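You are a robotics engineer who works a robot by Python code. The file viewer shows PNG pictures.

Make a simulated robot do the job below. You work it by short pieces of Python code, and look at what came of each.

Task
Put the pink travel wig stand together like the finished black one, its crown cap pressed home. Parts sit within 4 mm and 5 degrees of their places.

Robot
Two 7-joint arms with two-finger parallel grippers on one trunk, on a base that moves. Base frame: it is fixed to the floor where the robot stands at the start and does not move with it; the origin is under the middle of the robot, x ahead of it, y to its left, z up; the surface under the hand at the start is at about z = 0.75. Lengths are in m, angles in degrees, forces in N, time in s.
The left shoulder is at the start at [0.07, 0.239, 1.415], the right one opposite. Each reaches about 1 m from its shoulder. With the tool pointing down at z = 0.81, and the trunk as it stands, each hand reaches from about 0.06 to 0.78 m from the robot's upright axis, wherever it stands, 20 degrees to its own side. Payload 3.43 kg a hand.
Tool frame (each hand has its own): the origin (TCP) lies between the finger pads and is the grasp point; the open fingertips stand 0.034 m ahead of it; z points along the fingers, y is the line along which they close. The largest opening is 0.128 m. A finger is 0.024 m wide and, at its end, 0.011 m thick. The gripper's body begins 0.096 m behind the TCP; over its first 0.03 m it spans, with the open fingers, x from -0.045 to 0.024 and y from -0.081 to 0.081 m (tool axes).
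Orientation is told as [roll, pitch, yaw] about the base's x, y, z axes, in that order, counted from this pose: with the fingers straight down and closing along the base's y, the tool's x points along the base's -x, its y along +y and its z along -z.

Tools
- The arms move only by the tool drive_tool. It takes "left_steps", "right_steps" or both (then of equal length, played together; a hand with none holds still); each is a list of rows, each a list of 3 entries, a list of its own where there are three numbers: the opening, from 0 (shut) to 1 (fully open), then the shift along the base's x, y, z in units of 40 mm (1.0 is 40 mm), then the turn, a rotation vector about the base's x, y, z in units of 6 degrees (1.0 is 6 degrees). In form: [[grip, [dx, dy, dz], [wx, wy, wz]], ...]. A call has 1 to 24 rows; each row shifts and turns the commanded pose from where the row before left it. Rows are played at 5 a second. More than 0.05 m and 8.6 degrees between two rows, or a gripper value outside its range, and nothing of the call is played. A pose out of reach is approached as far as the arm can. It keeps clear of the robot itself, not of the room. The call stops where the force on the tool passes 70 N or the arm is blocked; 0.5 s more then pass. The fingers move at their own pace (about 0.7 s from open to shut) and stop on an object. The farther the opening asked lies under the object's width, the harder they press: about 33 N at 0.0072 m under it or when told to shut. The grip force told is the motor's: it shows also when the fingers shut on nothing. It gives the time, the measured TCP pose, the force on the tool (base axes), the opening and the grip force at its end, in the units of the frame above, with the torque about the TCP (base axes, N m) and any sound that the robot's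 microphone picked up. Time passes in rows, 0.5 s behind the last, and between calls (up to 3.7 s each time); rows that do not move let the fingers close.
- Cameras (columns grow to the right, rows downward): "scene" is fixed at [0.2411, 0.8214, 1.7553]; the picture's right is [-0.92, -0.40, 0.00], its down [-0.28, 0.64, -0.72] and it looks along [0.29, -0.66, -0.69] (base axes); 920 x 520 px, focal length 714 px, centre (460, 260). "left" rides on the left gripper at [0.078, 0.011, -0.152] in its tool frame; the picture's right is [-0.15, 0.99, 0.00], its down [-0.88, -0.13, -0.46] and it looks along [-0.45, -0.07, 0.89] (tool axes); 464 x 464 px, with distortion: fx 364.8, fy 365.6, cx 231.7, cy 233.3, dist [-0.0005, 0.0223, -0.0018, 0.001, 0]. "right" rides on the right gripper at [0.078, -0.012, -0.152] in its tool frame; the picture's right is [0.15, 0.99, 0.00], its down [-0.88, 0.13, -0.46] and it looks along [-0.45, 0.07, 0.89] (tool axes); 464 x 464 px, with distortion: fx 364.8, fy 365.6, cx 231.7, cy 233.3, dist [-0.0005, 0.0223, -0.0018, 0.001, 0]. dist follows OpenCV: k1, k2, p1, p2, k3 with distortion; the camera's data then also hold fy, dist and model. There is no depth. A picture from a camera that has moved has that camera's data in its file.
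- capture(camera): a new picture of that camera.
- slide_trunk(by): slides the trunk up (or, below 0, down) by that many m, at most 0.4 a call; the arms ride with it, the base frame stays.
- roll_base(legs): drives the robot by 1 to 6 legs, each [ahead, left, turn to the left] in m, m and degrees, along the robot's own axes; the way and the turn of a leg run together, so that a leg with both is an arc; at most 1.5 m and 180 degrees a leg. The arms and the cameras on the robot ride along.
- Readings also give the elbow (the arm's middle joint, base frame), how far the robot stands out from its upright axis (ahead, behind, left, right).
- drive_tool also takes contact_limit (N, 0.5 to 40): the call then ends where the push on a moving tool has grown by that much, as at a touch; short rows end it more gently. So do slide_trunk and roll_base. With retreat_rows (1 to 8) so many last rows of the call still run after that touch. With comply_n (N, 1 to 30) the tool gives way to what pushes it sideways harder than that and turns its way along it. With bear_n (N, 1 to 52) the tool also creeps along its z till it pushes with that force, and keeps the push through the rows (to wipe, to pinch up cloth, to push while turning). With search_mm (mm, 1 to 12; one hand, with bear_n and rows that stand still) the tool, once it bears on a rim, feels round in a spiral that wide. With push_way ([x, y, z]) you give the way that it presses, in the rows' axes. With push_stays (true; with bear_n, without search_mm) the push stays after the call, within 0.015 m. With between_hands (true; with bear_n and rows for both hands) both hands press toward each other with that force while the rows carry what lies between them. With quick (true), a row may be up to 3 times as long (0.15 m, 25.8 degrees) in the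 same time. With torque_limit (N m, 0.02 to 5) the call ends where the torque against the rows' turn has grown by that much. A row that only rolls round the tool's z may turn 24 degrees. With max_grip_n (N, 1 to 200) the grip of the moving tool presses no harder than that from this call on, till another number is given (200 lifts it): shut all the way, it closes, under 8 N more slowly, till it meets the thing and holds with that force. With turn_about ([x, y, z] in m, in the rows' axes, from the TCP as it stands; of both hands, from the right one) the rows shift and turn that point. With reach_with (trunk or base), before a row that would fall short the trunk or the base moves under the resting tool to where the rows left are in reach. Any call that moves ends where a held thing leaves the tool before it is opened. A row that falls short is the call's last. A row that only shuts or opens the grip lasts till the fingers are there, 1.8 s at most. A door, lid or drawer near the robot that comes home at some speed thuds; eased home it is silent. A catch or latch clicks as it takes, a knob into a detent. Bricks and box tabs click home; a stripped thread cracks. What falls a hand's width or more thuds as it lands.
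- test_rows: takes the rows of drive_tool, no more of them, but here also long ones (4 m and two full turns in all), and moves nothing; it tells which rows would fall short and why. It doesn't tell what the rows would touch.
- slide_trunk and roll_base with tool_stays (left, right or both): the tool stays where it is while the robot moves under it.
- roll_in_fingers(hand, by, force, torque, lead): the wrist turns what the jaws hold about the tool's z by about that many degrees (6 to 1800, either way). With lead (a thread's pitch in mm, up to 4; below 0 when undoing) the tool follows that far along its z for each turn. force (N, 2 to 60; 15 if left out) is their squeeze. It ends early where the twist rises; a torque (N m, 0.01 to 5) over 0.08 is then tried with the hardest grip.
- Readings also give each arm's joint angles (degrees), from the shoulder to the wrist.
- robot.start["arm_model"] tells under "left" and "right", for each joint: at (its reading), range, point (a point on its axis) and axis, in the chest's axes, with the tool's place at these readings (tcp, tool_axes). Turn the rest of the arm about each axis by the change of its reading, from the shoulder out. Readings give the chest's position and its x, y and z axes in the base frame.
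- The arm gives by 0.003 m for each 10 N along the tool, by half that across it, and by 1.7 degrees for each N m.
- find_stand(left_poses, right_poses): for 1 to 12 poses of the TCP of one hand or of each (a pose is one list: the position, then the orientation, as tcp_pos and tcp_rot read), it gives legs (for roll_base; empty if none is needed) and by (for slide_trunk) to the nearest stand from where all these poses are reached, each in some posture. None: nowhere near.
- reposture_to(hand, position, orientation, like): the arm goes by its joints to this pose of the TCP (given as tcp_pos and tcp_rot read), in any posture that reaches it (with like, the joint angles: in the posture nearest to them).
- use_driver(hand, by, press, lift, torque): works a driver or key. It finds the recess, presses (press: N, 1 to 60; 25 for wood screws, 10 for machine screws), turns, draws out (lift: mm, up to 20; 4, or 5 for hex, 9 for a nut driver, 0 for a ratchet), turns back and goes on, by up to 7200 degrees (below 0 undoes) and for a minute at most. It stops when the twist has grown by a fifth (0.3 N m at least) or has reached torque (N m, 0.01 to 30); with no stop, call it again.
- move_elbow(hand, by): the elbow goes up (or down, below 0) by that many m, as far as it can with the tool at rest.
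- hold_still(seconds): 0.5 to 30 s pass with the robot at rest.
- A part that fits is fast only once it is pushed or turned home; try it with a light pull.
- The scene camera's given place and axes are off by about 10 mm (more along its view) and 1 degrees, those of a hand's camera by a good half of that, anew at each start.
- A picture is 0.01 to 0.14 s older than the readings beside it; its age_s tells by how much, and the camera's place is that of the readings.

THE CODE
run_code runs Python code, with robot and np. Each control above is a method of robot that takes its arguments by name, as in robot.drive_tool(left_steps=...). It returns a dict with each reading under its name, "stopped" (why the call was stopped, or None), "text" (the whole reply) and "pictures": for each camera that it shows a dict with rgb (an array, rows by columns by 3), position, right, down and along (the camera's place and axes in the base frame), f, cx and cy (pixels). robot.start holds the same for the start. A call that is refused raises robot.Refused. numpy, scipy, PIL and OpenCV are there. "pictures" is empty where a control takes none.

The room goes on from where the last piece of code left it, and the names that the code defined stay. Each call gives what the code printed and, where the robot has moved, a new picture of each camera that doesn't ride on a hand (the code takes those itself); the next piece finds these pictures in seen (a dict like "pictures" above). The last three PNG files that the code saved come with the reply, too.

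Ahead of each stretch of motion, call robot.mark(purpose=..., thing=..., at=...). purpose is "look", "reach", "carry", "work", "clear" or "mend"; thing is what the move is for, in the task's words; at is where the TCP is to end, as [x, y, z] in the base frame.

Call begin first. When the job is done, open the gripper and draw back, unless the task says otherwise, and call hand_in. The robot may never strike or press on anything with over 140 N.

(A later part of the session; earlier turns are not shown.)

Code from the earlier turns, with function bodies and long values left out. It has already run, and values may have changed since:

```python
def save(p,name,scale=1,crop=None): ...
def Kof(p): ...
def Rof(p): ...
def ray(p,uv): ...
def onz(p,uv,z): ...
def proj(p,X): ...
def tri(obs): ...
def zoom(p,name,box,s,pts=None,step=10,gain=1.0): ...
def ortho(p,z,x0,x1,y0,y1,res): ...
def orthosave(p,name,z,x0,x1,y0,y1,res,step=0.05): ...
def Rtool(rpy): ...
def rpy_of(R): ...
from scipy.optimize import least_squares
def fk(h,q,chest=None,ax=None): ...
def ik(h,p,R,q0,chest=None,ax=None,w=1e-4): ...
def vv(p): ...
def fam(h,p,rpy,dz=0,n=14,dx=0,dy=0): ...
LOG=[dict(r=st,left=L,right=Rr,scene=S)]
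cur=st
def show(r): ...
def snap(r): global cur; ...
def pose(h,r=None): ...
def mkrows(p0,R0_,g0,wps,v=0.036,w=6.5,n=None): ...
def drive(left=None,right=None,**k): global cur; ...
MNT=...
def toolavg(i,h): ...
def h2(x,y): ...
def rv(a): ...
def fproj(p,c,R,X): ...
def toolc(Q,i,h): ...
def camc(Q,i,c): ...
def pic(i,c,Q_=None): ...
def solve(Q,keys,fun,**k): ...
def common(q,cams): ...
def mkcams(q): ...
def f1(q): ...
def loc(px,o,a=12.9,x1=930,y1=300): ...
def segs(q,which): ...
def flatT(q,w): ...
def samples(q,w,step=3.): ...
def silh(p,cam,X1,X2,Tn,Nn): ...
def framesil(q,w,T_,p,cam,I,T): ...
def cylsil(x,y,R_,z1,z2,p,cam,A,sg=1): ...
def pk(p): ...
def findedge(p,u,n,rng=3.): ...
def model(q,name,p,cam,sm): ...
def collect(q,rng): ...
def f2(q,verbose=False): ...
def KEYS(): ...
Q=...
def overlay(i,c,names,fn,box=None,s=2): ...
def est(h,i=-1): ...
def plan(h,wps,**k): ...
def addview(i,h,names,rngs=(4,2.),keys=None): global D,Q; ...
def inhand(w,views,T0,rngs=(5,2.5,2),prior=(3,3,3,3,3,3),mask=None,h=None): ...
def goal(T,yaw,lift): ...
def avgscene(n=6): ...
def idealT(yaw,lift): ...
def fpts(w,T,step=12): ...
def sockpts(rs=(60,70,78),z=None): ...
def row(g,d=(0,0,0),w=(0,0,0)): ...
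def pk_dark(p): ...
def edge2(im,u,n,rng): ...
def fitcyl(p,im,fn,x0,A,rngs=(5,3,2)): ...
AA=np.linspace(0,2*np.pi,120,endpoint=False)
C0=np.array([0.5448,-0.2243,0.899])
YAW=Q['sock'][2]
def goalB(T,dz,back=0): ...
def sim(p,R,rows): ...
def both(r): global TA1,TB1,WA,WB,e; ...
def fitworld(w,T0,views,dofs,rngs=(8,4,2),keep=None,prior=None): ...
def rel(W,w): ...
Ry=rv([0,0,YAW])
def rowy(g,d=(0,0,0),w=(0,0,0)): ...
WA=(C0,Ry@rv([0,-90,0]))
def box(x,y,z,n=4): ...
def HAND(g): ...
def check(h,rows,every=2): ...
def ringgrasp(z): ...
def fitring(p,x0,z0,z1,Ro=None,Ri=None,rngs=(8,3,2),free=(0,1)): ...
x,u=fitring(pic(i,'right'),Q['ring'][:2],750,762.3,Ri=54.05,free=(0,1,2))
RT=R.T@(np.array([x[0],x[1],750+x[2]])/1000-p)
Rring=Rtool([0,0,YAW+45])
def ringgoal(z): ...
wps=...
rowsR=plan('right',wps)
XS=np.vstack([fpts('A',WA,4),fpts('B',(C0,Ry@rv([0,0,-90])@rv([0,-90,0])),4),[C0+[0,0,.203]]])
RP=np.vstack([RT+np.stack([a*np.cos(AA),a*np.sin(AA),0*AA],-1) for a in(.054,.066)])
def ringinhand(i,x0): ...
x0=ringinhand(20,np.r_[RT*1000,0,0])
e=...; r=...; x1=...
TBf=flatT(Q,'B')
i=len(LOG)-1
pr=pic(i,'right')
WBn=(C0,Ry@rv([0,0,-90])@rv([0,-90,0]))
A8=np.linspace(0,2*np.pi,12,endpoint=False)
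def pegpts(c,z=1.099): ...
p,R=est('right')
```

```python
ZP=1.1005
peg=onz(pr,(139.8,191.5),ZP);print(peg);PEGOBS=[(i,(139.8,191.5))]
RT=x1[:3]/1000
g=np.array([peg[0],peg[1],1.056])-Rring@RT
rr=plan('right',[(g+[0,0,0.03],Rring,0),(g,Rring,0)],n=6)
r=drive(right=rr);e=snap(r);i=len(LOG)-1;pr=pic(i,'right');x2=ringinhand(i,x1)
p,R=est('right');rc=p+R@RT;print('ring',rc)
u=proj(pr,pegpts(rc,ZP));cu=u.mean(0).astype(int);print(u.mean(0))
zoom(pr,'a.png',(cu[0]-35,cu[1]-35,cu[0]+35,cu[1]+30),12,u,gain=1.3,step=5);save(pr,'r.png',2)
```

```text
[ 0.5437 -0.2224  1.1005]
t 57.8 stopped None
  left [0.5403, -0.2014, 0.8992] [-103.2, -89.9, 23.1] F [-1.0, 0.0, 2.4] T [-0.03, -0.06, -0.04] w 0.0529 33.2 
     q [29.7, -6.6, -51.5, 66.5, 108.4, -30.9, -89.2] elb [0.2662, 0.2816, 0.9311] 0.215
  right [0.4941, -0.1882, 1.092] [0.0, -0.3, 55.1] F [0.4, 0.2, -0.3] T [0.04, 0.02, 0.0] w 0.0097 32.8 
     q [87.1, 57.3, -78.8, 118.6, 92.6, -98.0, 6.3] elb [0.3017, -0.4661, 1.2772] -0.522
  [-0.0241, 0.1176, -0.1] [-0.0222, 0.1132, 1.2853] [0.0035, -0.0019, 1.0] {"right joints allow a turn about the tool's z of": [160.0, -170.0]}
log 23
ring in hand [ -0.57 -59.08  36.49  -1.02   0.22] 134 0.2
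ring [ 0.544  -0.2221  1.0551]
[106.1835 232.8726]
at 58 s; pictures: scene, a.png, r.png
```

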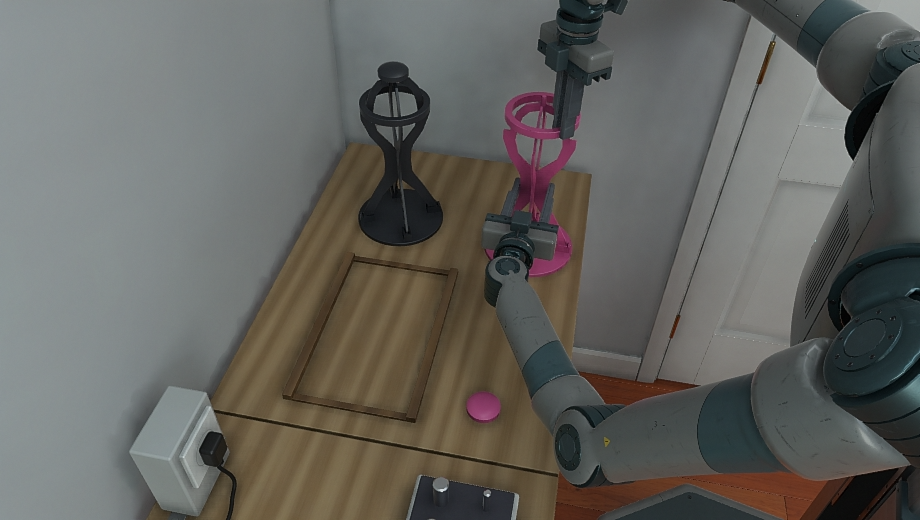

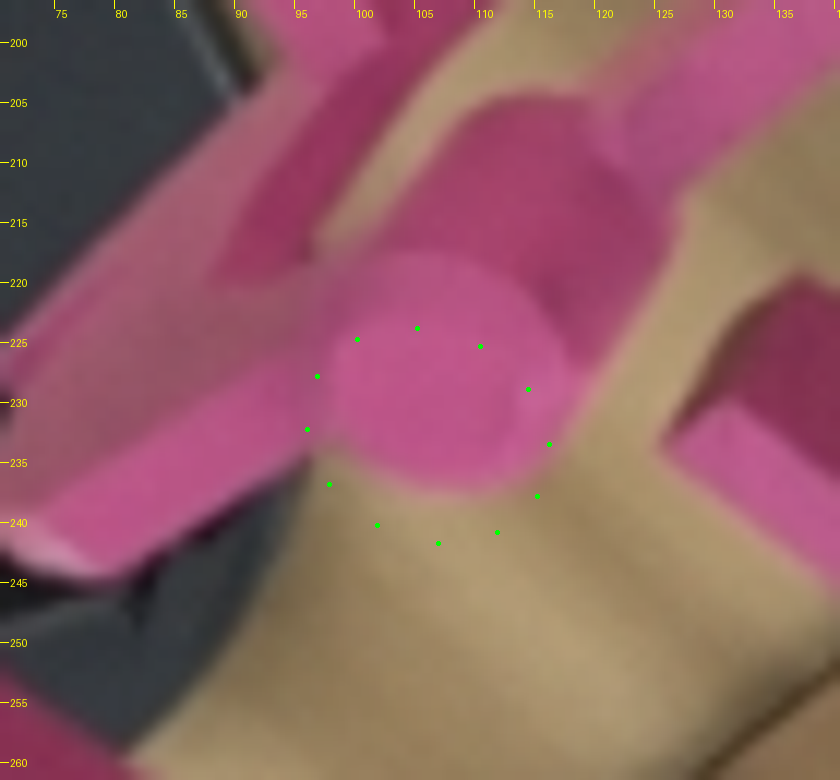

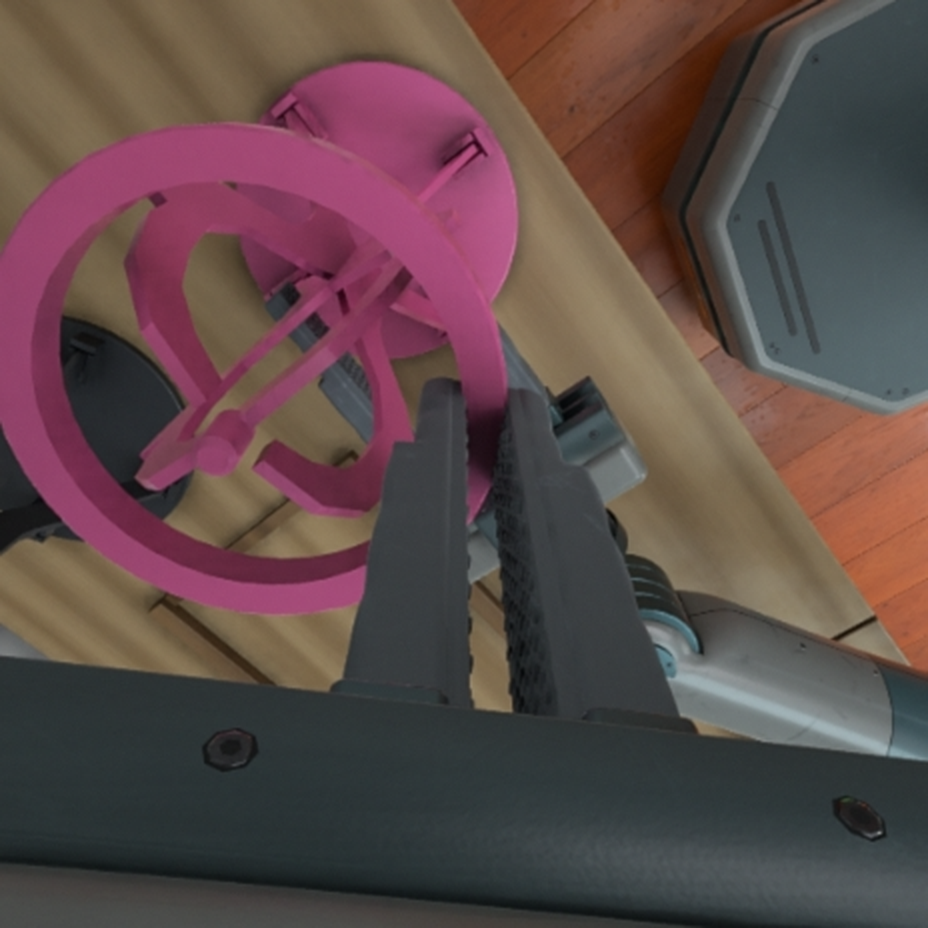

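```python
peg=onz(pr,(106.0,229.6),ZP);PEGOBS.append((i,(106.0,229.6)));d=(peg-rc)*1000;print(peg,d)
rr=[row(0,(d[0]/2,d[1]/2,-4),(0,0.1,0))]*2+[row(0,(0,0,-3))]*3+[row(0,(0,0,-2))]*7+[row(0,(0,0,-1.3))]*6
r=drive(right=rr,contact_limit=5);e=snap(r);i=len(LOG)-1;pr=pic(i,'right');x2=ringinhand(i,x1)
p,R=est('right');print('ring',p+R@x2[:3]/1000);save(pr,'r.png',2);zoom(e['scene'],'s.png',(470,60,620,290),5,gain=1.5)
```

```text
[ 0.5432 -0.2234  1.1005] [-0.8463 -1.356  45.3772]
t 62.3 stopped stopped in row 18 (right hand): the force on the tool changed by as much as was asked; the commanded pose now lies on the row's line, as far along as the tool got
  left [0.5403, -0.2014, 0.8992] [-86.5, -89.9, 6.4] F [-0.4, 0.0, 1.3] T [-0.05, -0.02, -0.04] w 0.0529 33.1 
     q [29.7, -6.6, -51.6, 66.5, 108.3, -30.9, -89.1] elb [0.2662, 0.2816, 0.9311] 0.215
  right [0.4943, -0.1903, 1.0541] [0.0, 0.0, 54.8] F [-1.1, 0.1, 1.3] T [-0.01, 0.02, 0.0] w 0.0097 33.1 
     q [83.6, 57.4, -80.1, 118.8, 88.8, -95.6, 6.3] elb [0.3036, -0.468, 1.2598] -0.524
  [-0.0241, 0.1176, -0.1] [-0.0224, 0.1134, 1.2852] [0.0034, -0.0018, 1.0] {"right joints allow a turn about the tool's z of": [160.0, -170.0], 'stopped in row 18 (right hand)': "the force on the tool changed by as much as was asked; the commanded pose now lies on the row's line, as far along as the tool got"}
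log 24
ring in hand [ -0.7  -59.2   36.18  -0.29   0.23] 88 0.19
ring [ 0.5436 -0.224   1.0182]
at 62 s; pictures: scene, r.png, s.png
```

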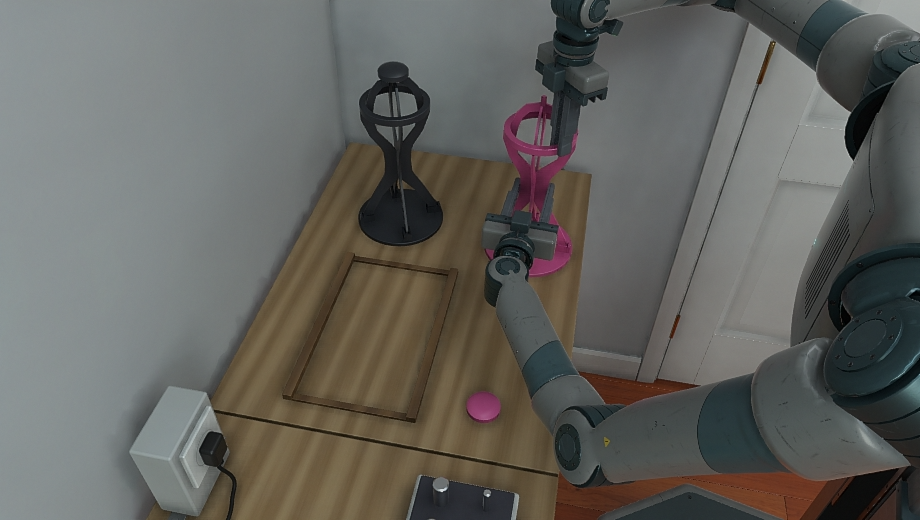

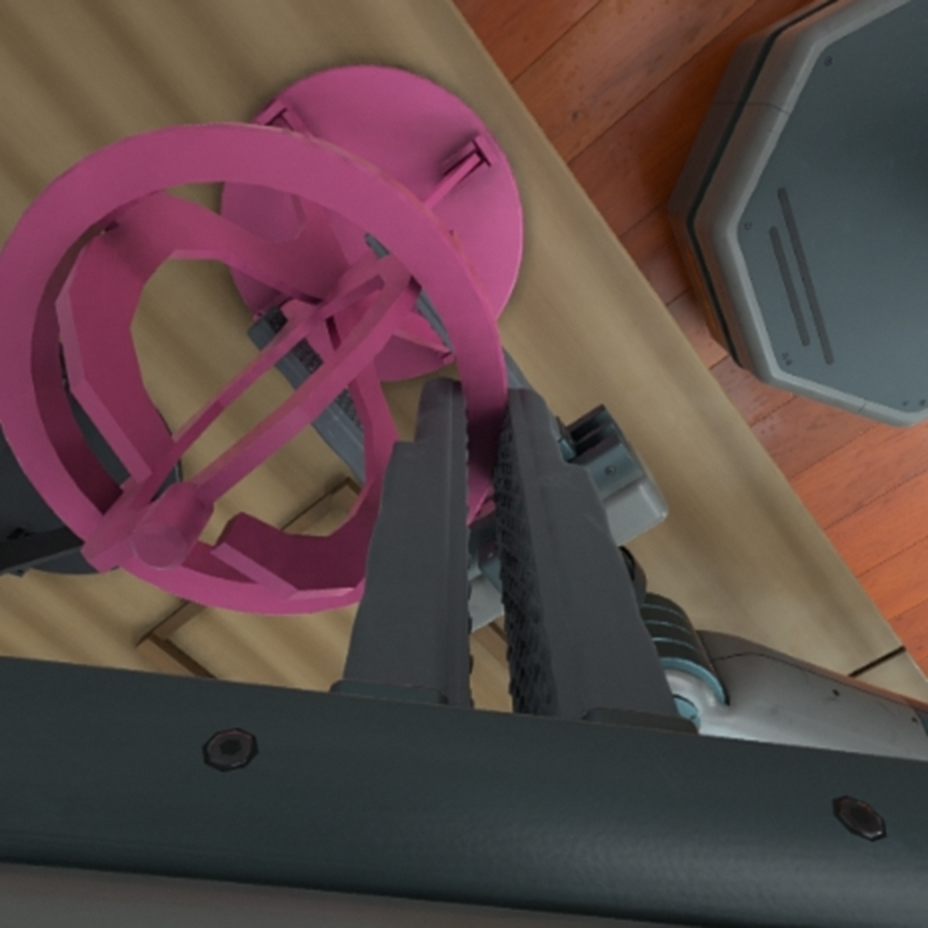

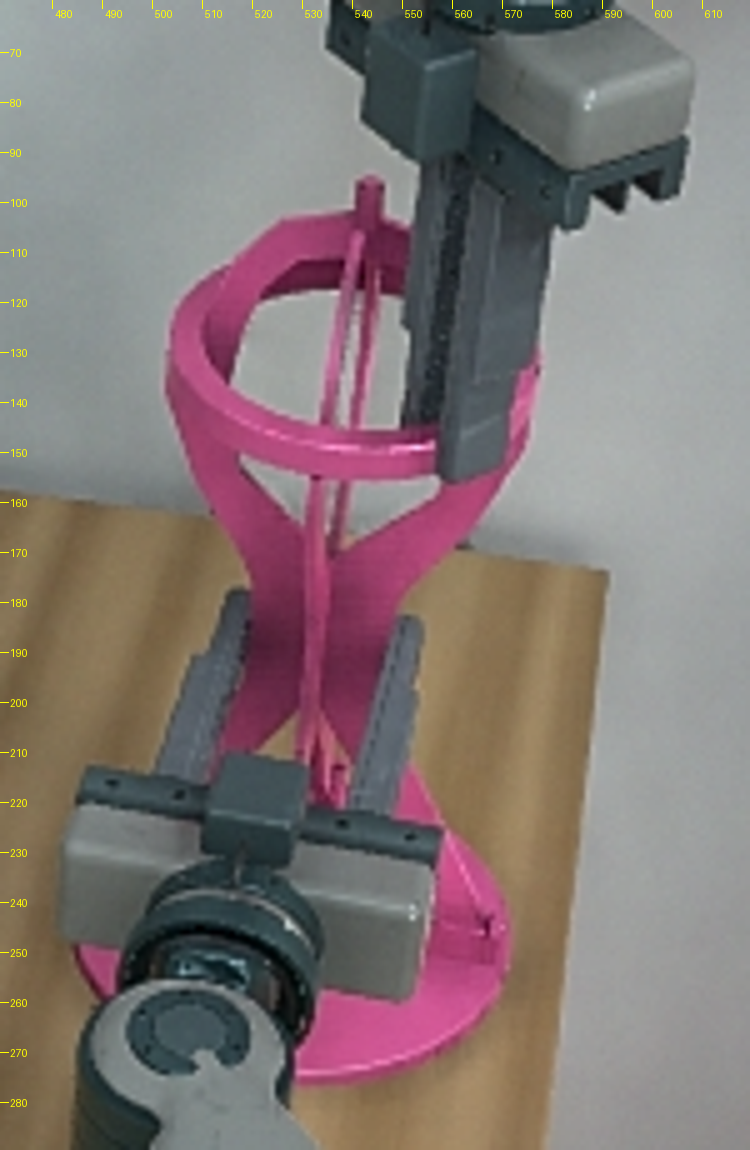

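```python
sc=pic(i,'scene');c0=onz(sc,(483,406.5),0.755)*1000
xc,u=fitring(sc,c0[:2],750,760,Ro=27.1,rngs=(3,2));CAP=xc[:2]/1000
pl,Rl=est('left');p,R=est('right');yy=Ry[:,1]
lr=[row(0.62)]+mkrows(pl,Rl,0.62,[(pl+yy*0.06,Rl,0.62),(pl+yy*0.115+[0,0,0.005],Rl,0.62),([0.69,0.31,0.91],Rtool([0,-15,-15]),0.62)],w=7.2,n=19)
out=np.array([np.cos(np.radians(YAW+135)),np.sin(np.radians(YAW+135)),0])
rr=[row(0.16)]+mkrows(p,R,0.16,[(p+[0,0,0.032],R,0.16),(p+out*0.04+[0,0,0.055],R,0.17),([0.44,-0.04,1.09],R,0.45),([0.46,0.13,0.98],R,0.6),([CAP[0],CAP[1],0.83],Rring,0.6)],n=19)
check('left',lr);check('right',rr)
ql=np.array(cur['left_joint angles']);qr=np.array(cur['right_joint angles'])
def armpts(h,q):
    P_=fk(h,q,cur['chest position'])[2];return np.vstack([np.linspace(P_[1],P_[3],8),np.linspace(P_[3],P_[5],8)])
for (a,A_),(b,B_) in zip(sim(pl,Rl,lr),sim(p,R,rr)):
    ql,_=ik('left',a,A_,ql,cur['chest position'],w=1e-3);qr,_=ik('right',b,B_,qr,cur['chest position'],w=1e-3)
    XL=a+HAND(.62)@A_.T;XR=b+HAND(.6)@B_.T;dm=lambda U,V:np.linalg.norm(U[:,None]-V[None],axis=2).min()
    print(round(dm(XL,XR),3),round(dm(armpts('left',ql),XR)-.07,3),round(dm(armpts('right',qr),XL)-.07,3),'rarm-stand',round(dm(armpts('right',qr),XS)-.07,3))
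```

```text
circle [472.67 179.65   0.  ] 120 0.16
[ 0.54  -0.201  0.9  ] zmin 0.795 daxis 0.020 dblack 0.223 vmin -0.354 [ 30.  -7. -51.  66. 109. -31. -90.] 0.21 0.0
[ 0.532 -0.156  0.9  ] zmin 0.795 daxis 0.040 dblack 0.228 vmin -0.308 [ 28.  -1. -52.  74. 108. -31. -86.] 0.26 0.0
[ 0.52  -0.09   0.905] zmin 0.800 daxis 0.104 dblack 0.252 vmin -0.241 [ 26.   8. -51.  83. 108. -31. -82.] 0.32 0.0
[ 0.522 -0.029  0.906] zmin 0.820 daxis 0.158 dblack 0.275 vmin -0.185 [ 26.  17. -54.  97.  78. -26. -42.] 0.39 0.0
[0.53  0.032 0.907] zmin 0.845 daxis 0.205 dblack 0.311 vmin -0.136 [ 22.  19. -44. 107.  55. -41. -16.] 0.41 0.0
[0.544 0.09  0.908] zmin 0.871 daxis 0.254 dblack 0.354 vmin -0.089 [ 22.  22. -39. 113.  46. -55.  -1.] 0.43 0.0
[0.565 0.147 0.909] zmin 0.867 daxis 0.307 dblack 0.384 vmin -0.043 [ 25.  24. -37. 114.  42. -68.  10.] 0.44 0.0
[0.594 0.201 0.91 ] zmin 0.867 daxis 0.364 dblack 0.401 vmin 0.001 [ 31.  25. -36. 111.  42. -80.  16.] 0.44 0.0
[0.632 0.253 0.91 ] zmin 0.869 daxis 0.419 dblack 0.424 vmin 0.043 [ 38.  25. -36. 103.  42. -90.  20.] 0.43 0.0
[0.678 0.299 0.91 ] zmin 0.873 daxis 0.461 dblack 0.437 vmin 0.064 [ 46.  23. -38.  90.  41. -97.  20.] 0.41 0.0
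[0.69 0.31 0.91] zmin 0.874 daxis 0.473 dblack 0.438 vmin 0.067 [ 48.  22. -39.  86.  40. -98.  20.] 0.4 0.0
20 every row is in reach
[ 0.495 -0.19   1.054] zmin 1.020 daxis 0.035 dblack 0.233 vmin -0.397 [ 83.  57. -80. 118.  89. -95.   6.] -0.52 0.0
[ 0.49  -0.188  1.095] zmin 1.061 daxis 0.040 dblack 0.238 vmin -0.393 [ 87.  57. -78. 118.  93. -99.   7.] -0.52 0.0
[ 0.454 -0.144  1.108] zmin 1.074 daxis 0.091 dblack 0.277 vmin -0.342 [ 89.  53. -78. 125.  96. -99.  18.] -0.51 0.0
[ 0.442 -0.076  1.098] zmin 1.064 daxis 0.139 dblack 0.304 vmin -0.274 [ 88.  45. -79. 127.  95. -98.  28.] -0.48 0.0
[ 0.441 -0.014  1.082] zmin 1.048 daxis 0.190 dblack 0.332 vmin -0.212 [ 87.  35. -81. 126.  93. -97.  35.] -0.43 0.0
[0.447 0.048 1.052] zmin 1.018 daxis 0.244 dblack 0.361 vmin -0.153 [ 85.  27. -84. 121.  88. -96.  39.] -0.38 0.0
[0.455 0.102 1.012] zmin 0.978 daxis 0.263 dblack 0.386 vmin -0.102 [ 82.  19. -87. 115.  83. -94.  40.] -0.33 0.0
[0.462 0.138 0.967] zmin 0.933 daxis 0.277 dblack 0.403 vmin -0.069 [ 79.  14. -90. 109.  79. -91.  40.] -0.3 0.0
[0.467 0.163 0.91 ] zmin 0.876 daxis 0.298 dblack 0.416 vmin -0.046 [ 74.  11. -93. 103.  74. -88.  38.] -0.27 0.0
[0.472 0.178 0.846] zmin 0.812 daxis 0.310 dblack 0.423 vmin -0.033 [ 70.   8. -96.  96.  69. -83.  35.] -0.25 0.0
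[0.473 0.18  0.83 ] zmin 0.796 daxis 0.311 dblack 0.423 vmin -0.031 [ 68.   8. -97.  94.  68. -82.  34.] -0.25 0.0
20 right hand would fall short: row 16, 17, 18, 19, 20 (row 16: the arm would meet the other arm; short by 0.024 m and 0.0 degrees; another posture of the arm reaches the last pose; with reach_with the robot looks for a place from which the rows are in reach)
0.082 0.152 0.285 rarm-stand 0.128
0.104 0.173 0.304 rarm-stand 0.144
0.138 0.208 0.335 rarm-stand 0.166
0.155 0.231 0.35 rarm-stand 0.187
0.156 0.235 0.347 rarm-stand 0.19
0.137 0.217 0.329 rarm-stand 0.187
0.115 0.194 0.307 rarm-stand 0.179
0.094 0.171 0.286 rarm-stand 0.168
0.074 0.151 0.262 rarm-stand 0.155
0.057 0.129 0.231 rarm-stand 0.139
0.038 0.111 0.196 rarm-stand 0.121
0.033 0.08 0.16 rarm-stand 0.104
0.033 0.051 0.126 rarm-stand 0.087
0.027 0.038 0.095 rarm-stand 0.075
0.025 0.042 0.07 rarm-stand 0.066
0.031 0.047 0.059 rarm-stand 0.059
0.042 0.057 0.054 rarm-stand 0.053
0.059 0.07 0.05 rarm-stand 0.049
0.078 0.085 0.065 rarm-stand 0.047
0.092 0.091 0.075 rarm-stand 0.048
at 62 s; pictures: scene
```

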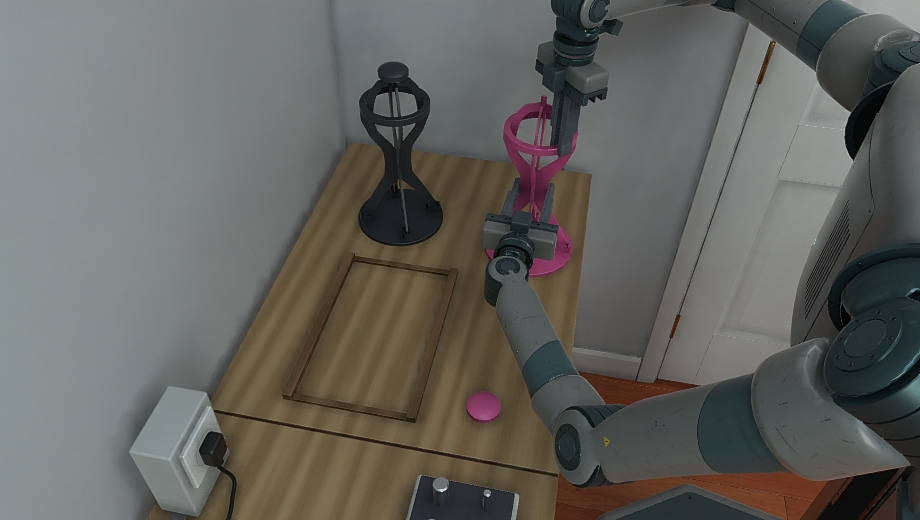

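```python
lr=[row(0.62)]+mkrows(pl,Rl,0.62,[(pl+yy*0.06,Rl,0.62),(pl+yy*0.115+[0,0,0.003],Rl,0.62),([0.70,0.31,0.88],Rtool([0,-15,-15]),0.62)],w=7.2,n=19)
rr=[row(0)]*19+[row(0.16)]
robot.mark(purpose='clear',thing='pink frame with the peg',at=[0.70,0.31,0.88])
r=drive(left=lr,right=rr);e=snap(r);save(e['right'],'a.png',2)
if r['stopped'] is None and r['right_grip_width']>0.017:
    robot.mark(purpose='clear',thing='pink ring',at=[0.494,-0.19,1.154])
    r=robot.slide_trunk(by=0.10);e=snap(r);save(e['right'],'r.png',2)
zoom(e['scene'],'s.png',(345,40,615,290),4,gain=1.5)
```

```text
t 67.3 stopped None
  left [0.7021, 0.3102, 0.8785] [0.1, -15.0, -15.0] F [-0.6, 0.5, 0.9] T [-0.01, 0.0, -0.01] w 0.0796 0.0 
     q [49.9, 24.3, -46.4, 82.3, 43.7, -90.6, 22.3] elb [0.3588, 0.5111, 1.0444] 0.417
  right [0.4952, -0.1897, 1.0553] [0.0, 0.0, 54.8] F [-0.2, 0.4, 0.4] T [0.0, -0.01, 0.0] w 0.0207 0.0 
     q [83.6, 57.6, -80.0, 119.0, 89.0, -95.5, 6.3] elb [0.2991, -0.4674, 1.2597] -0.523
  [-0.0241, 0.1176, -0.1] [-0.0216, 0.1151, 1.2852] [0.0041, -0.0007, 1.0] {"left joints allow a turn about the tool's z of": [210.0, -200.0], "right joints allow a turn about the tool's z of": [160.0, -170.0]}
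log 25
t 69.2 stopped None
  left [0.7002, 0.3101, 0.9774] [0.1, -15.0, -15.0] F [0.7, 0.3, -0.4] T [0.0, 0.02, 0.02] w 0.0796 0.2 
     q [49.7, 24.2, -46.2, 82.3, 43.5, -90.6, 22.1] elb [0.3618, 0.5107, 1.1463] 0.416
  right [0.4953, -0.1909, 1.1549] [0.1, 0.0, 54.8] F [0.7, 0.5, 0.4] T [-0.03, 0.0, -0.03] w 0.0207 0.0 
     q [83.2, 57.6, -79.9, 119.0, 88.8, -95.5, 6.3] elb [0.2998, -0.4656, 1.3631] -0.521
  [-0.0241, 0.1176, -0.1] [-0.0215, 0.115, 1.3858] [0.0045, -0.0008, 1.0] {}
log 26
at 69 s; pictures: scene, a.png, r.png, s.png
```

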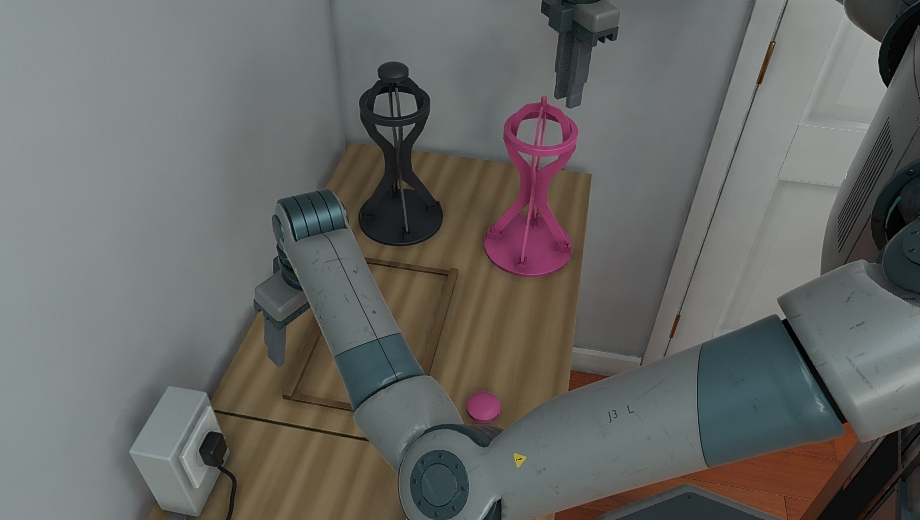

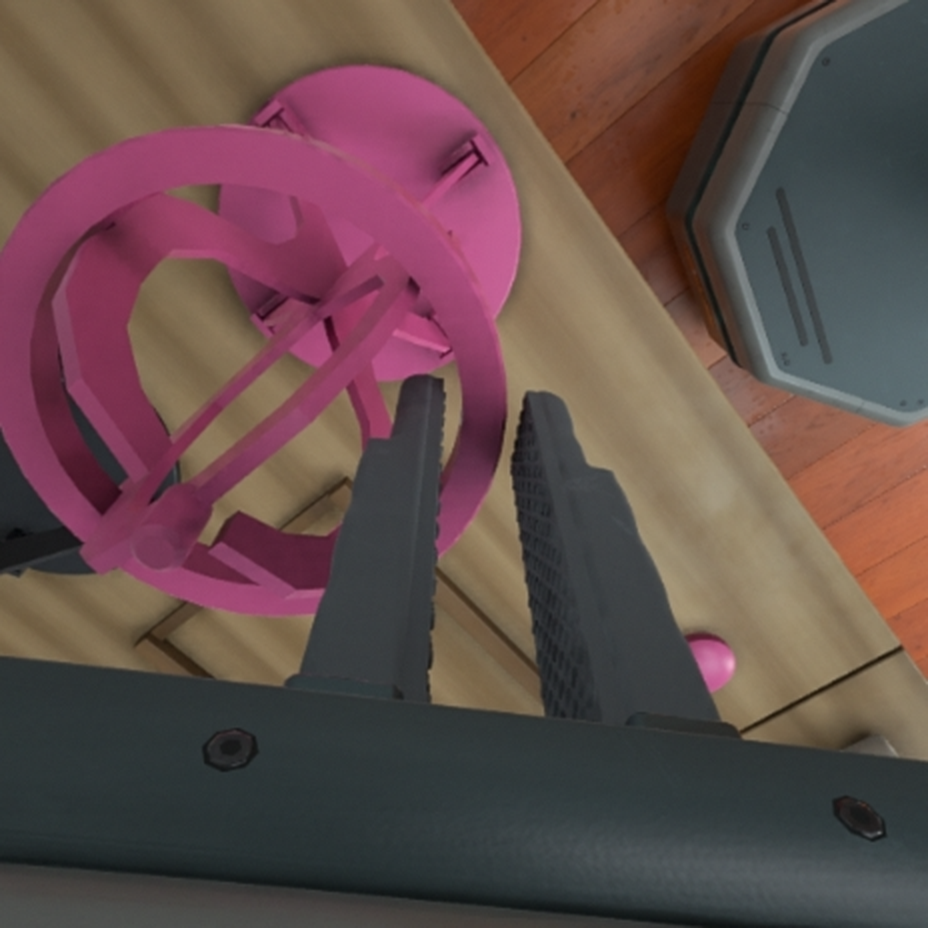

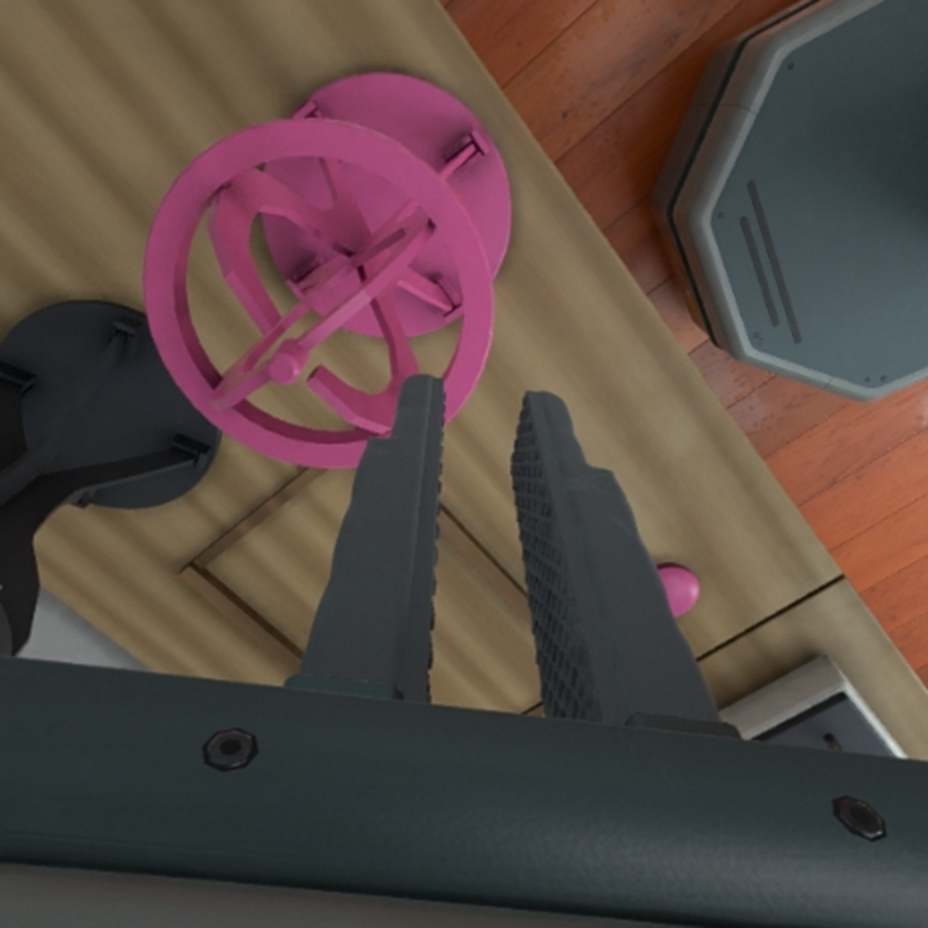

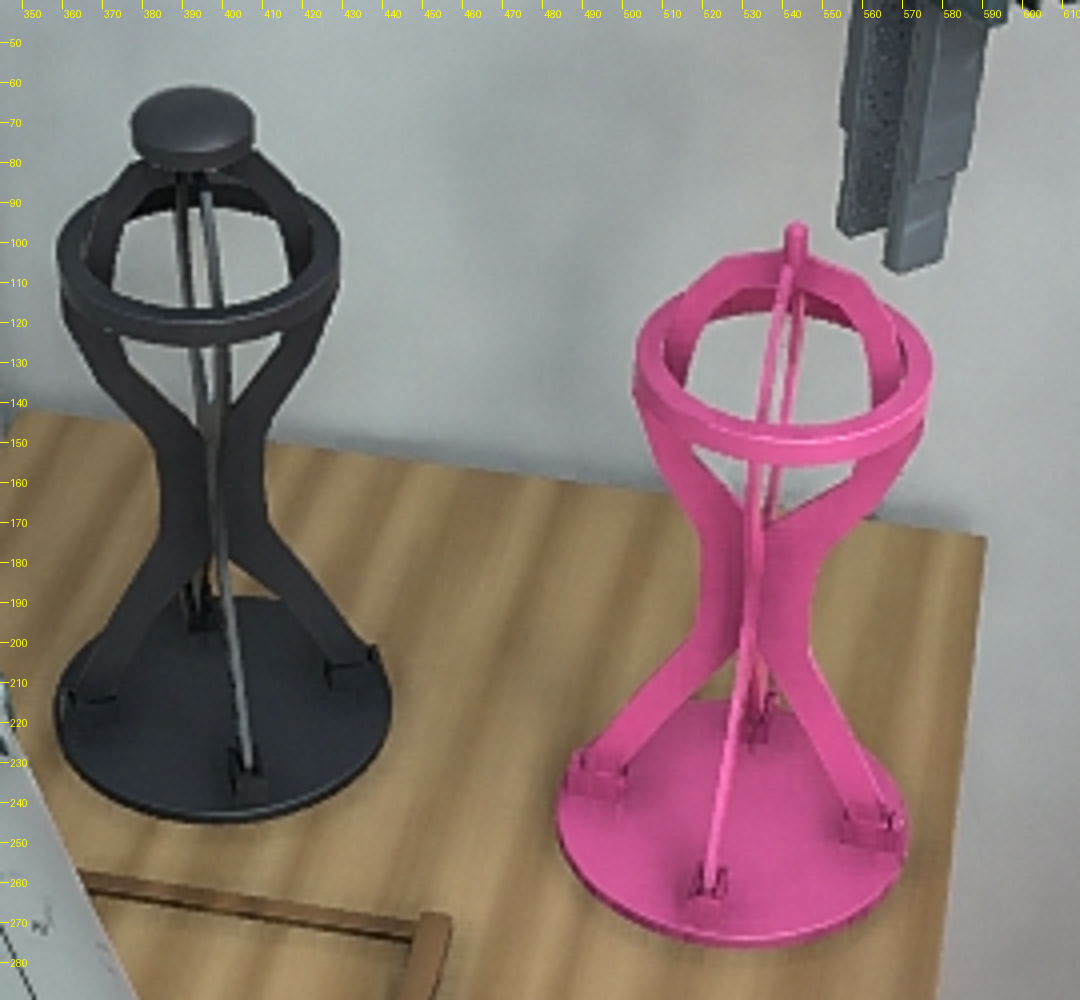

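```python
i=len(LOG)-1;pr=pic(i,'right')
xr,u=fitring(pr,[544,-223.5],1019,1031,Ro=65.3,Ri=54.0,free=(0,1,2),rngs=(5,3,2))
xd,ud=fitring(pr,[544,-223.5],750,757,Ro=89.4,free=(0,1),rngs=(4,2))
xr5,_=fitring(pic(25,'right'),[544,-223.5],1019,1031,Ro=65.3,Ri=54.0,free=(0,1,2),rngs=(5,3,2))
sc=pic(i,'scene');sc['rgb']=avgscene(4)['rgb']
xs,_=fitring(sc,[544,-224],Q['disc'][2],Q['disc'][1],Ro=89.25,rngs=(3,2));fitring(sc,xs[:2],1020.7,1032.7,Ro=65.3,free=(0,2),rngs=(3,2))
for j,xx,n in((26,xr,'a.png'),(25,xr5,'b.png')):
    pj=pic(j,'right');u=proj(pj,pegpts(xx[:2]/1000,1.019+xx[2]/1000+0.0792));cu=u.mean(0).astype(int);print(u.mean(0))
    zoom(pj,n,(cu[0]-30,cu[1]-30,cu[0]+30,cu[1]+25),12,u,gain=1.4,step=5)
p,R=est('right')
rr=plan('right',[([0.468,-0.02,1.11],Rring,0.4),([0.468,0.14,0.96],Rring,0.6),([CAP[0],CAP[1],0.825],Rring,0.6)])
check('right',rr+[row(.6,(0,0,-40))]);qr=np.array(cur['right_joint angles']);ql=np.array(cur['left_joint angles'])
for (b,B_) in sim(p,R,rr+[row(.6,(0,0,-40))])[::2]:
    qr,_=ik('right',b,B_,qr,cur['chest position'],w=1e-3);XR=b+HAND(.6)@B_.T
    print(round(dm(armpts('left',ql),XR)-.07,3),'rarm-stand',round(dm(armpts('right',qr),XS)-.07,3))
```

```text
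circle [ 542.94 -223.18    1.62] 128 0.16
circle [ 543.2  -222.08    0.  ] 87 0.08
circle [ 543.96 -223.23    0.48] 88 0.17
circle [ 543.94 -223.18    0.  ] 95 0.17
circle [ 544.37 -223.18   -0.38] 63 0.14
[140.5128 184.6222]
[ 75.9312 277.0021]
[ 0.492 -0.175  1.154] zmin 1.120 daxis 9.000 dblack 0.236 vmin -0.381 [ 83.  56. -80. 119.  89. -95.   8.] -0.52 0.0
[ 0.479 -0.113  1.143] zmin 1.109 daxis 0.096 dblack 0.258 vmin -0.318 [ 82.  49. -81. 122.  87. -95.  18.] -0.49 0.0
[ 0.47  -0.053  1.123] zmin 1.089 daxis 0.150 dblack 0.288 vmin -0.257 [ 81.  41. -83. 122.  85. -95.  26.] -0.46 0.0
[0.468 0.002 1.099] zmin 1.065 daxis 0.199 dblack 0.318 vmin -0.203 [ 79.  33. -85. 120.  82. -94.  31.] -0.41 0.0
[0.468 0.057 1.06 ] zmin 1.026 daxis 0.249 dblack 0.349 vmin -0.150 [ 76.  26. -87. 115.  77. -92.  34.] -0.37 0.0
[0.468 0.105 1.012] zmin 0.978 daxis 0.265 dblack 0.377 vmin -0.102 [ 72.  19. -90. 109.  72. -90.  35.] -0.32 0.0
[0.468 0.14  0.96 ] zmin 0.926 daxis 0.276 dblack 0.399 vmin -0.069 [ 68.  14. -93. 102.  68. -87.  35.] -0.29 0.0
[0.469 0.163 0.903] zmin 0.869 daxis 0.297 dblack 0.414 vmin -0.046 [ 64.  10. -96.  95.  63. -83.  33.] -0.26 0.0
[0.472 0.178 0.84 ] zmin 0.806 daxis 0.310 dblack 0.422 vmin -0.033 [ 60.   7. -98.  86.  60. -77.  29.] -0.23 0.0
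[0.473 0.18  0.785] zmin 0.751 daxis 0.311 dblack 0.423 vmin -0.031 [  56.    5. -100.   77.   58.  -72.   26.] -0.21 0.0
19 every row is in reach
0.388 rarm-stand 0.224
0.337 rarm-stand 0.219
0.29 rarm-stand 0.203
0.246 rarm-stand 0.179
0.201 rarm-stand 0.147
0.16 rarm-stand 0.119
0.133 rarm-stand 0.099
0.112 rarm-stand 0.09
0.109 rarm-stand 0.091
0.132 rarm-stand 0.098
at 69 s; pictures: scene, a.png, b.png
```

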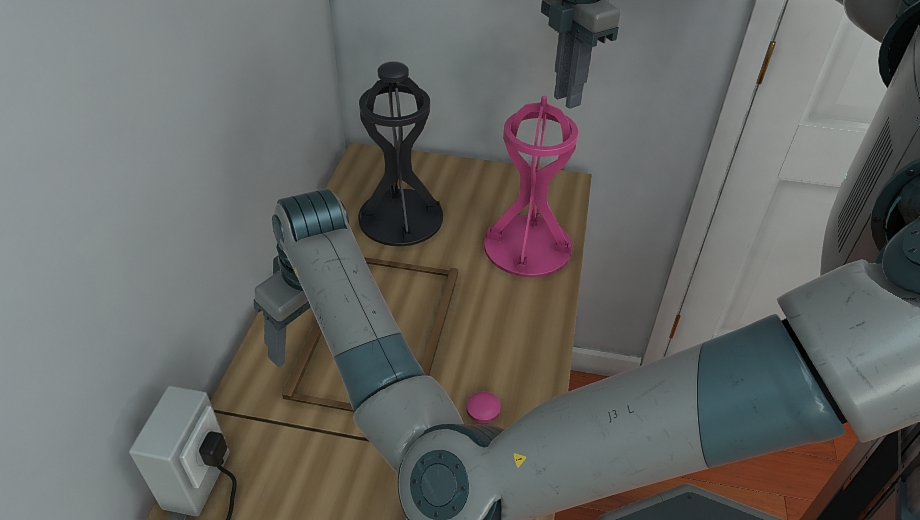

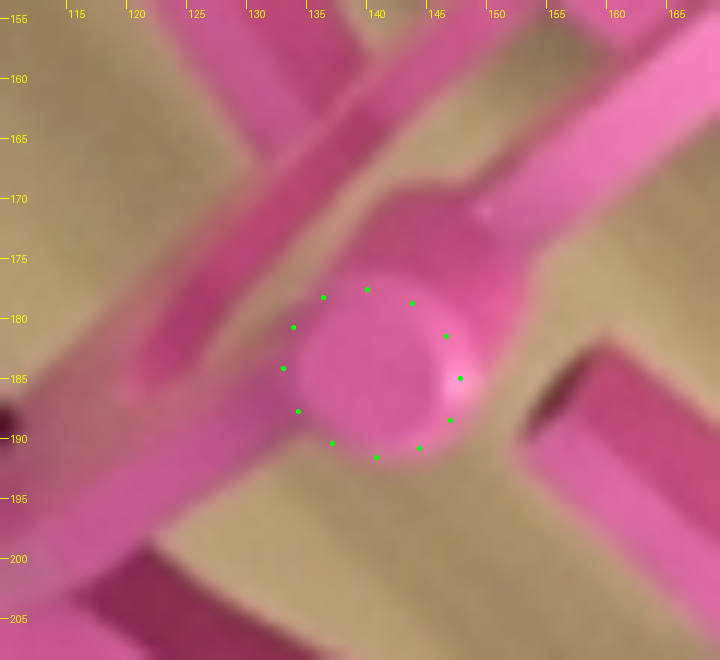

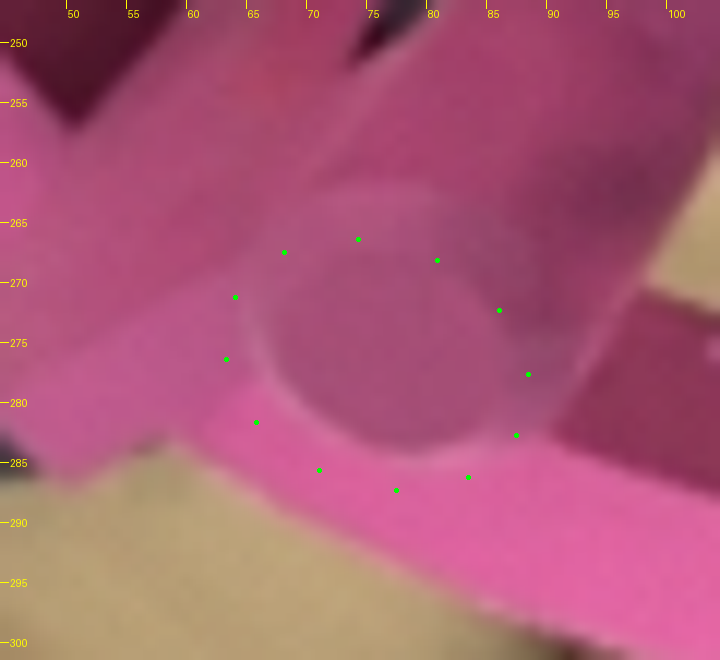

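```python
robot.mark(purpose='reach',thing='pink crown cap',at=[CAP[0],CAP[1],0.785])
r=drive(right=rr);e=snap(r);i=len(LOG)-1;pr=pic(i,'right')
xc,u=fitring(pr,CAP*1000,750,760,Ro=27.1,rngs=(10,4,2),free=(0,1,2))
xc,u=fitring(pr,xc[:2],750,760,Ro=27.1,rngs=(4,2))
p,R=est('right');print(p,rpy_of(R))
zoom(pr,'r.png',(130,80,350,300),4,u,step=20)
```

```text
t 74.0 stopped None
  left [0.7011, 0.3117, 0.9781] [0.0, -15.1, -15.0] F [-0.1, -0.1, -0.6] T [0.01, 0.0, 0.01] w 0.0796 0.1 
     q [49.7, 24.3, -46.2, 82.4, 43.5, -90.6, 22.2] elb [0.3637, 0.5101, 1.1442] 0.415
  right [0.4753, 0.179, 0.8244] [0.1, -0.2, 54.9] F [0.6, -0.2, -0.2] T [0.0, -0.02, 0.02] w 0.0767 0.1 
     q [58.6, 6.9, -98.1, 84.5, 59.0, -76.2, 28.8] elb [0.4065, -0.1417, 1.158] -0.23
  [-0.0241, 0.1176, -0.1] [-0.0219, 0.1173, 1.3869] [0.0044, 0.0009, 1.0] {"right joints allow a turn about the tool's z of": [180.0, -210.0]}
log 27
circle [472.15 178.34   2.21] 102 0.2
circle [472.5  179.33   0.  ] 103 0.28
[0.4751 0.1793 0.8257] [ 0.1691 -0.2637 54.905 ]
at 74 s; pictures: scene, r.png
```

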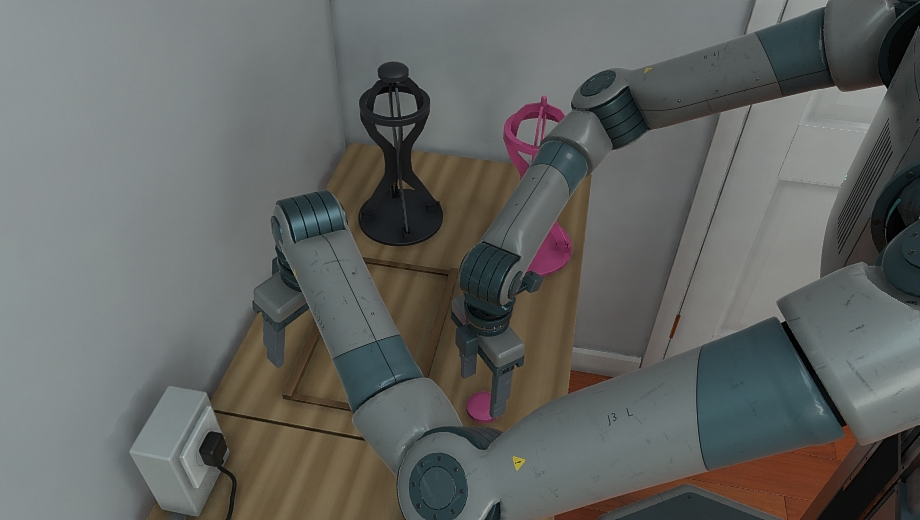

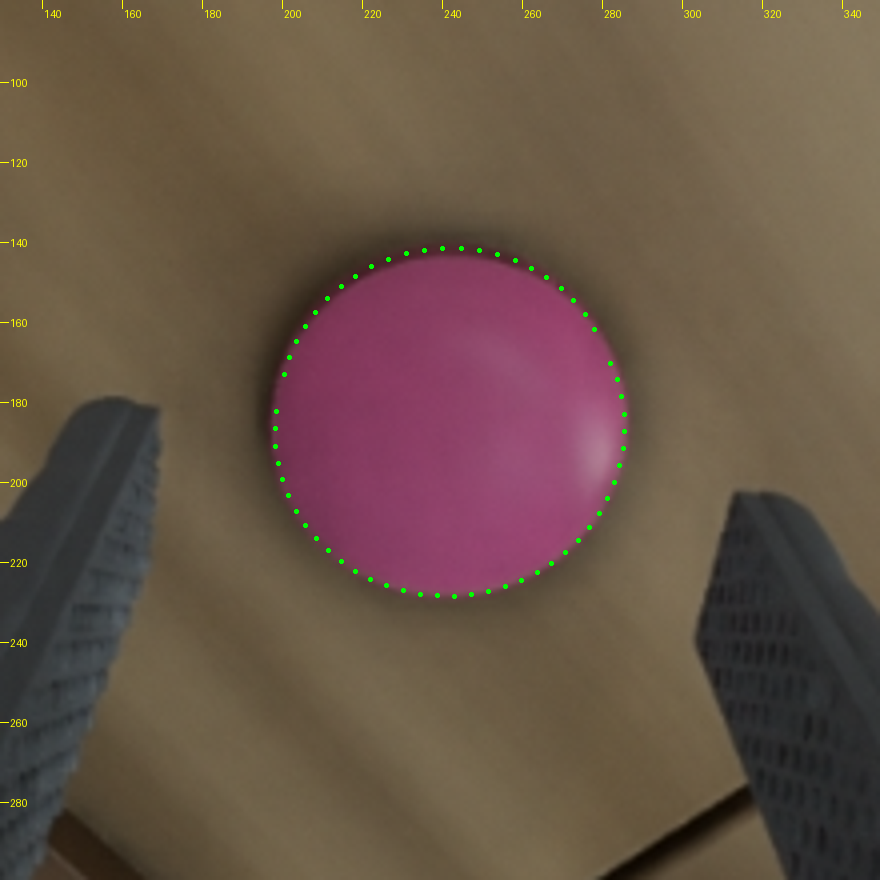

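```python
d=np.array([xc[0]-0.1,xc[1]-0.3,0])-p*1000
rr=[row(0.56,(d[0]/6,d[1]/6,-5),(0,0,0))]*6+[row(0.56,(0,0,-z)) for z in(4,3,2,1.5,1)]
r=drive(right=rr,contact_limit=3);e=snap(r);i=len(LOG)-1;pr=pic(i,'right')
xc2,u=fitring(pr,xc[:2],750,760,Ro=27.1,rngs=(6,3,2),free=(0,1,2))
p,R=est('right');print(p,rpy_of(R))
zoom(pr,'r.png',(130,110,350,330),4,u,step=20,gain=1.5);zoom(e['scene'],'s.png',(445,370,525,450),10,gain=1.5)
```

```text
t 76.5 stopped None
  left [0.701, 0.3117, 0.9782] [0.0, -15.1, -15.0] F [0.1, 0.0, 0.1] T [-0.03, 0.02, 0.01] w 0.0796 0.1 
     q [49.7, 24.3, -46.2, 82.4, 43.5, -90.6, 22.2] elb [0.3637, 0.5101, 1.1442] 0.415
  right [0.4699, 0.1793, 0.7849] [0.1, -0.2, 55.0] F [-0.3, 0.3, 1.1] T [-0.03, 0.02, 0.0] w 0.0715 0.1 
     q [55.2, 5.5, -99.2, 79.3, 56.7, -72.9, 26.9] elb [0.3922, -0.1313, 1.1392] -0.216
  [-0.0241, 0.1176, -0.1] [-0.0221, 0.1174, 1.3869] [0.0042, 0.0009, 1.0] {"right joints allow a turn about the tool's z of": [180.0, -210.0]}
log 28
circle [472.55 177.64   1.6 ] 94 0.16
[0.4698 0.1799 0.784 ] [ 0.0711 -0.2079 54.9346]
at 77 s; pictures: scene, r.png, s.png
```

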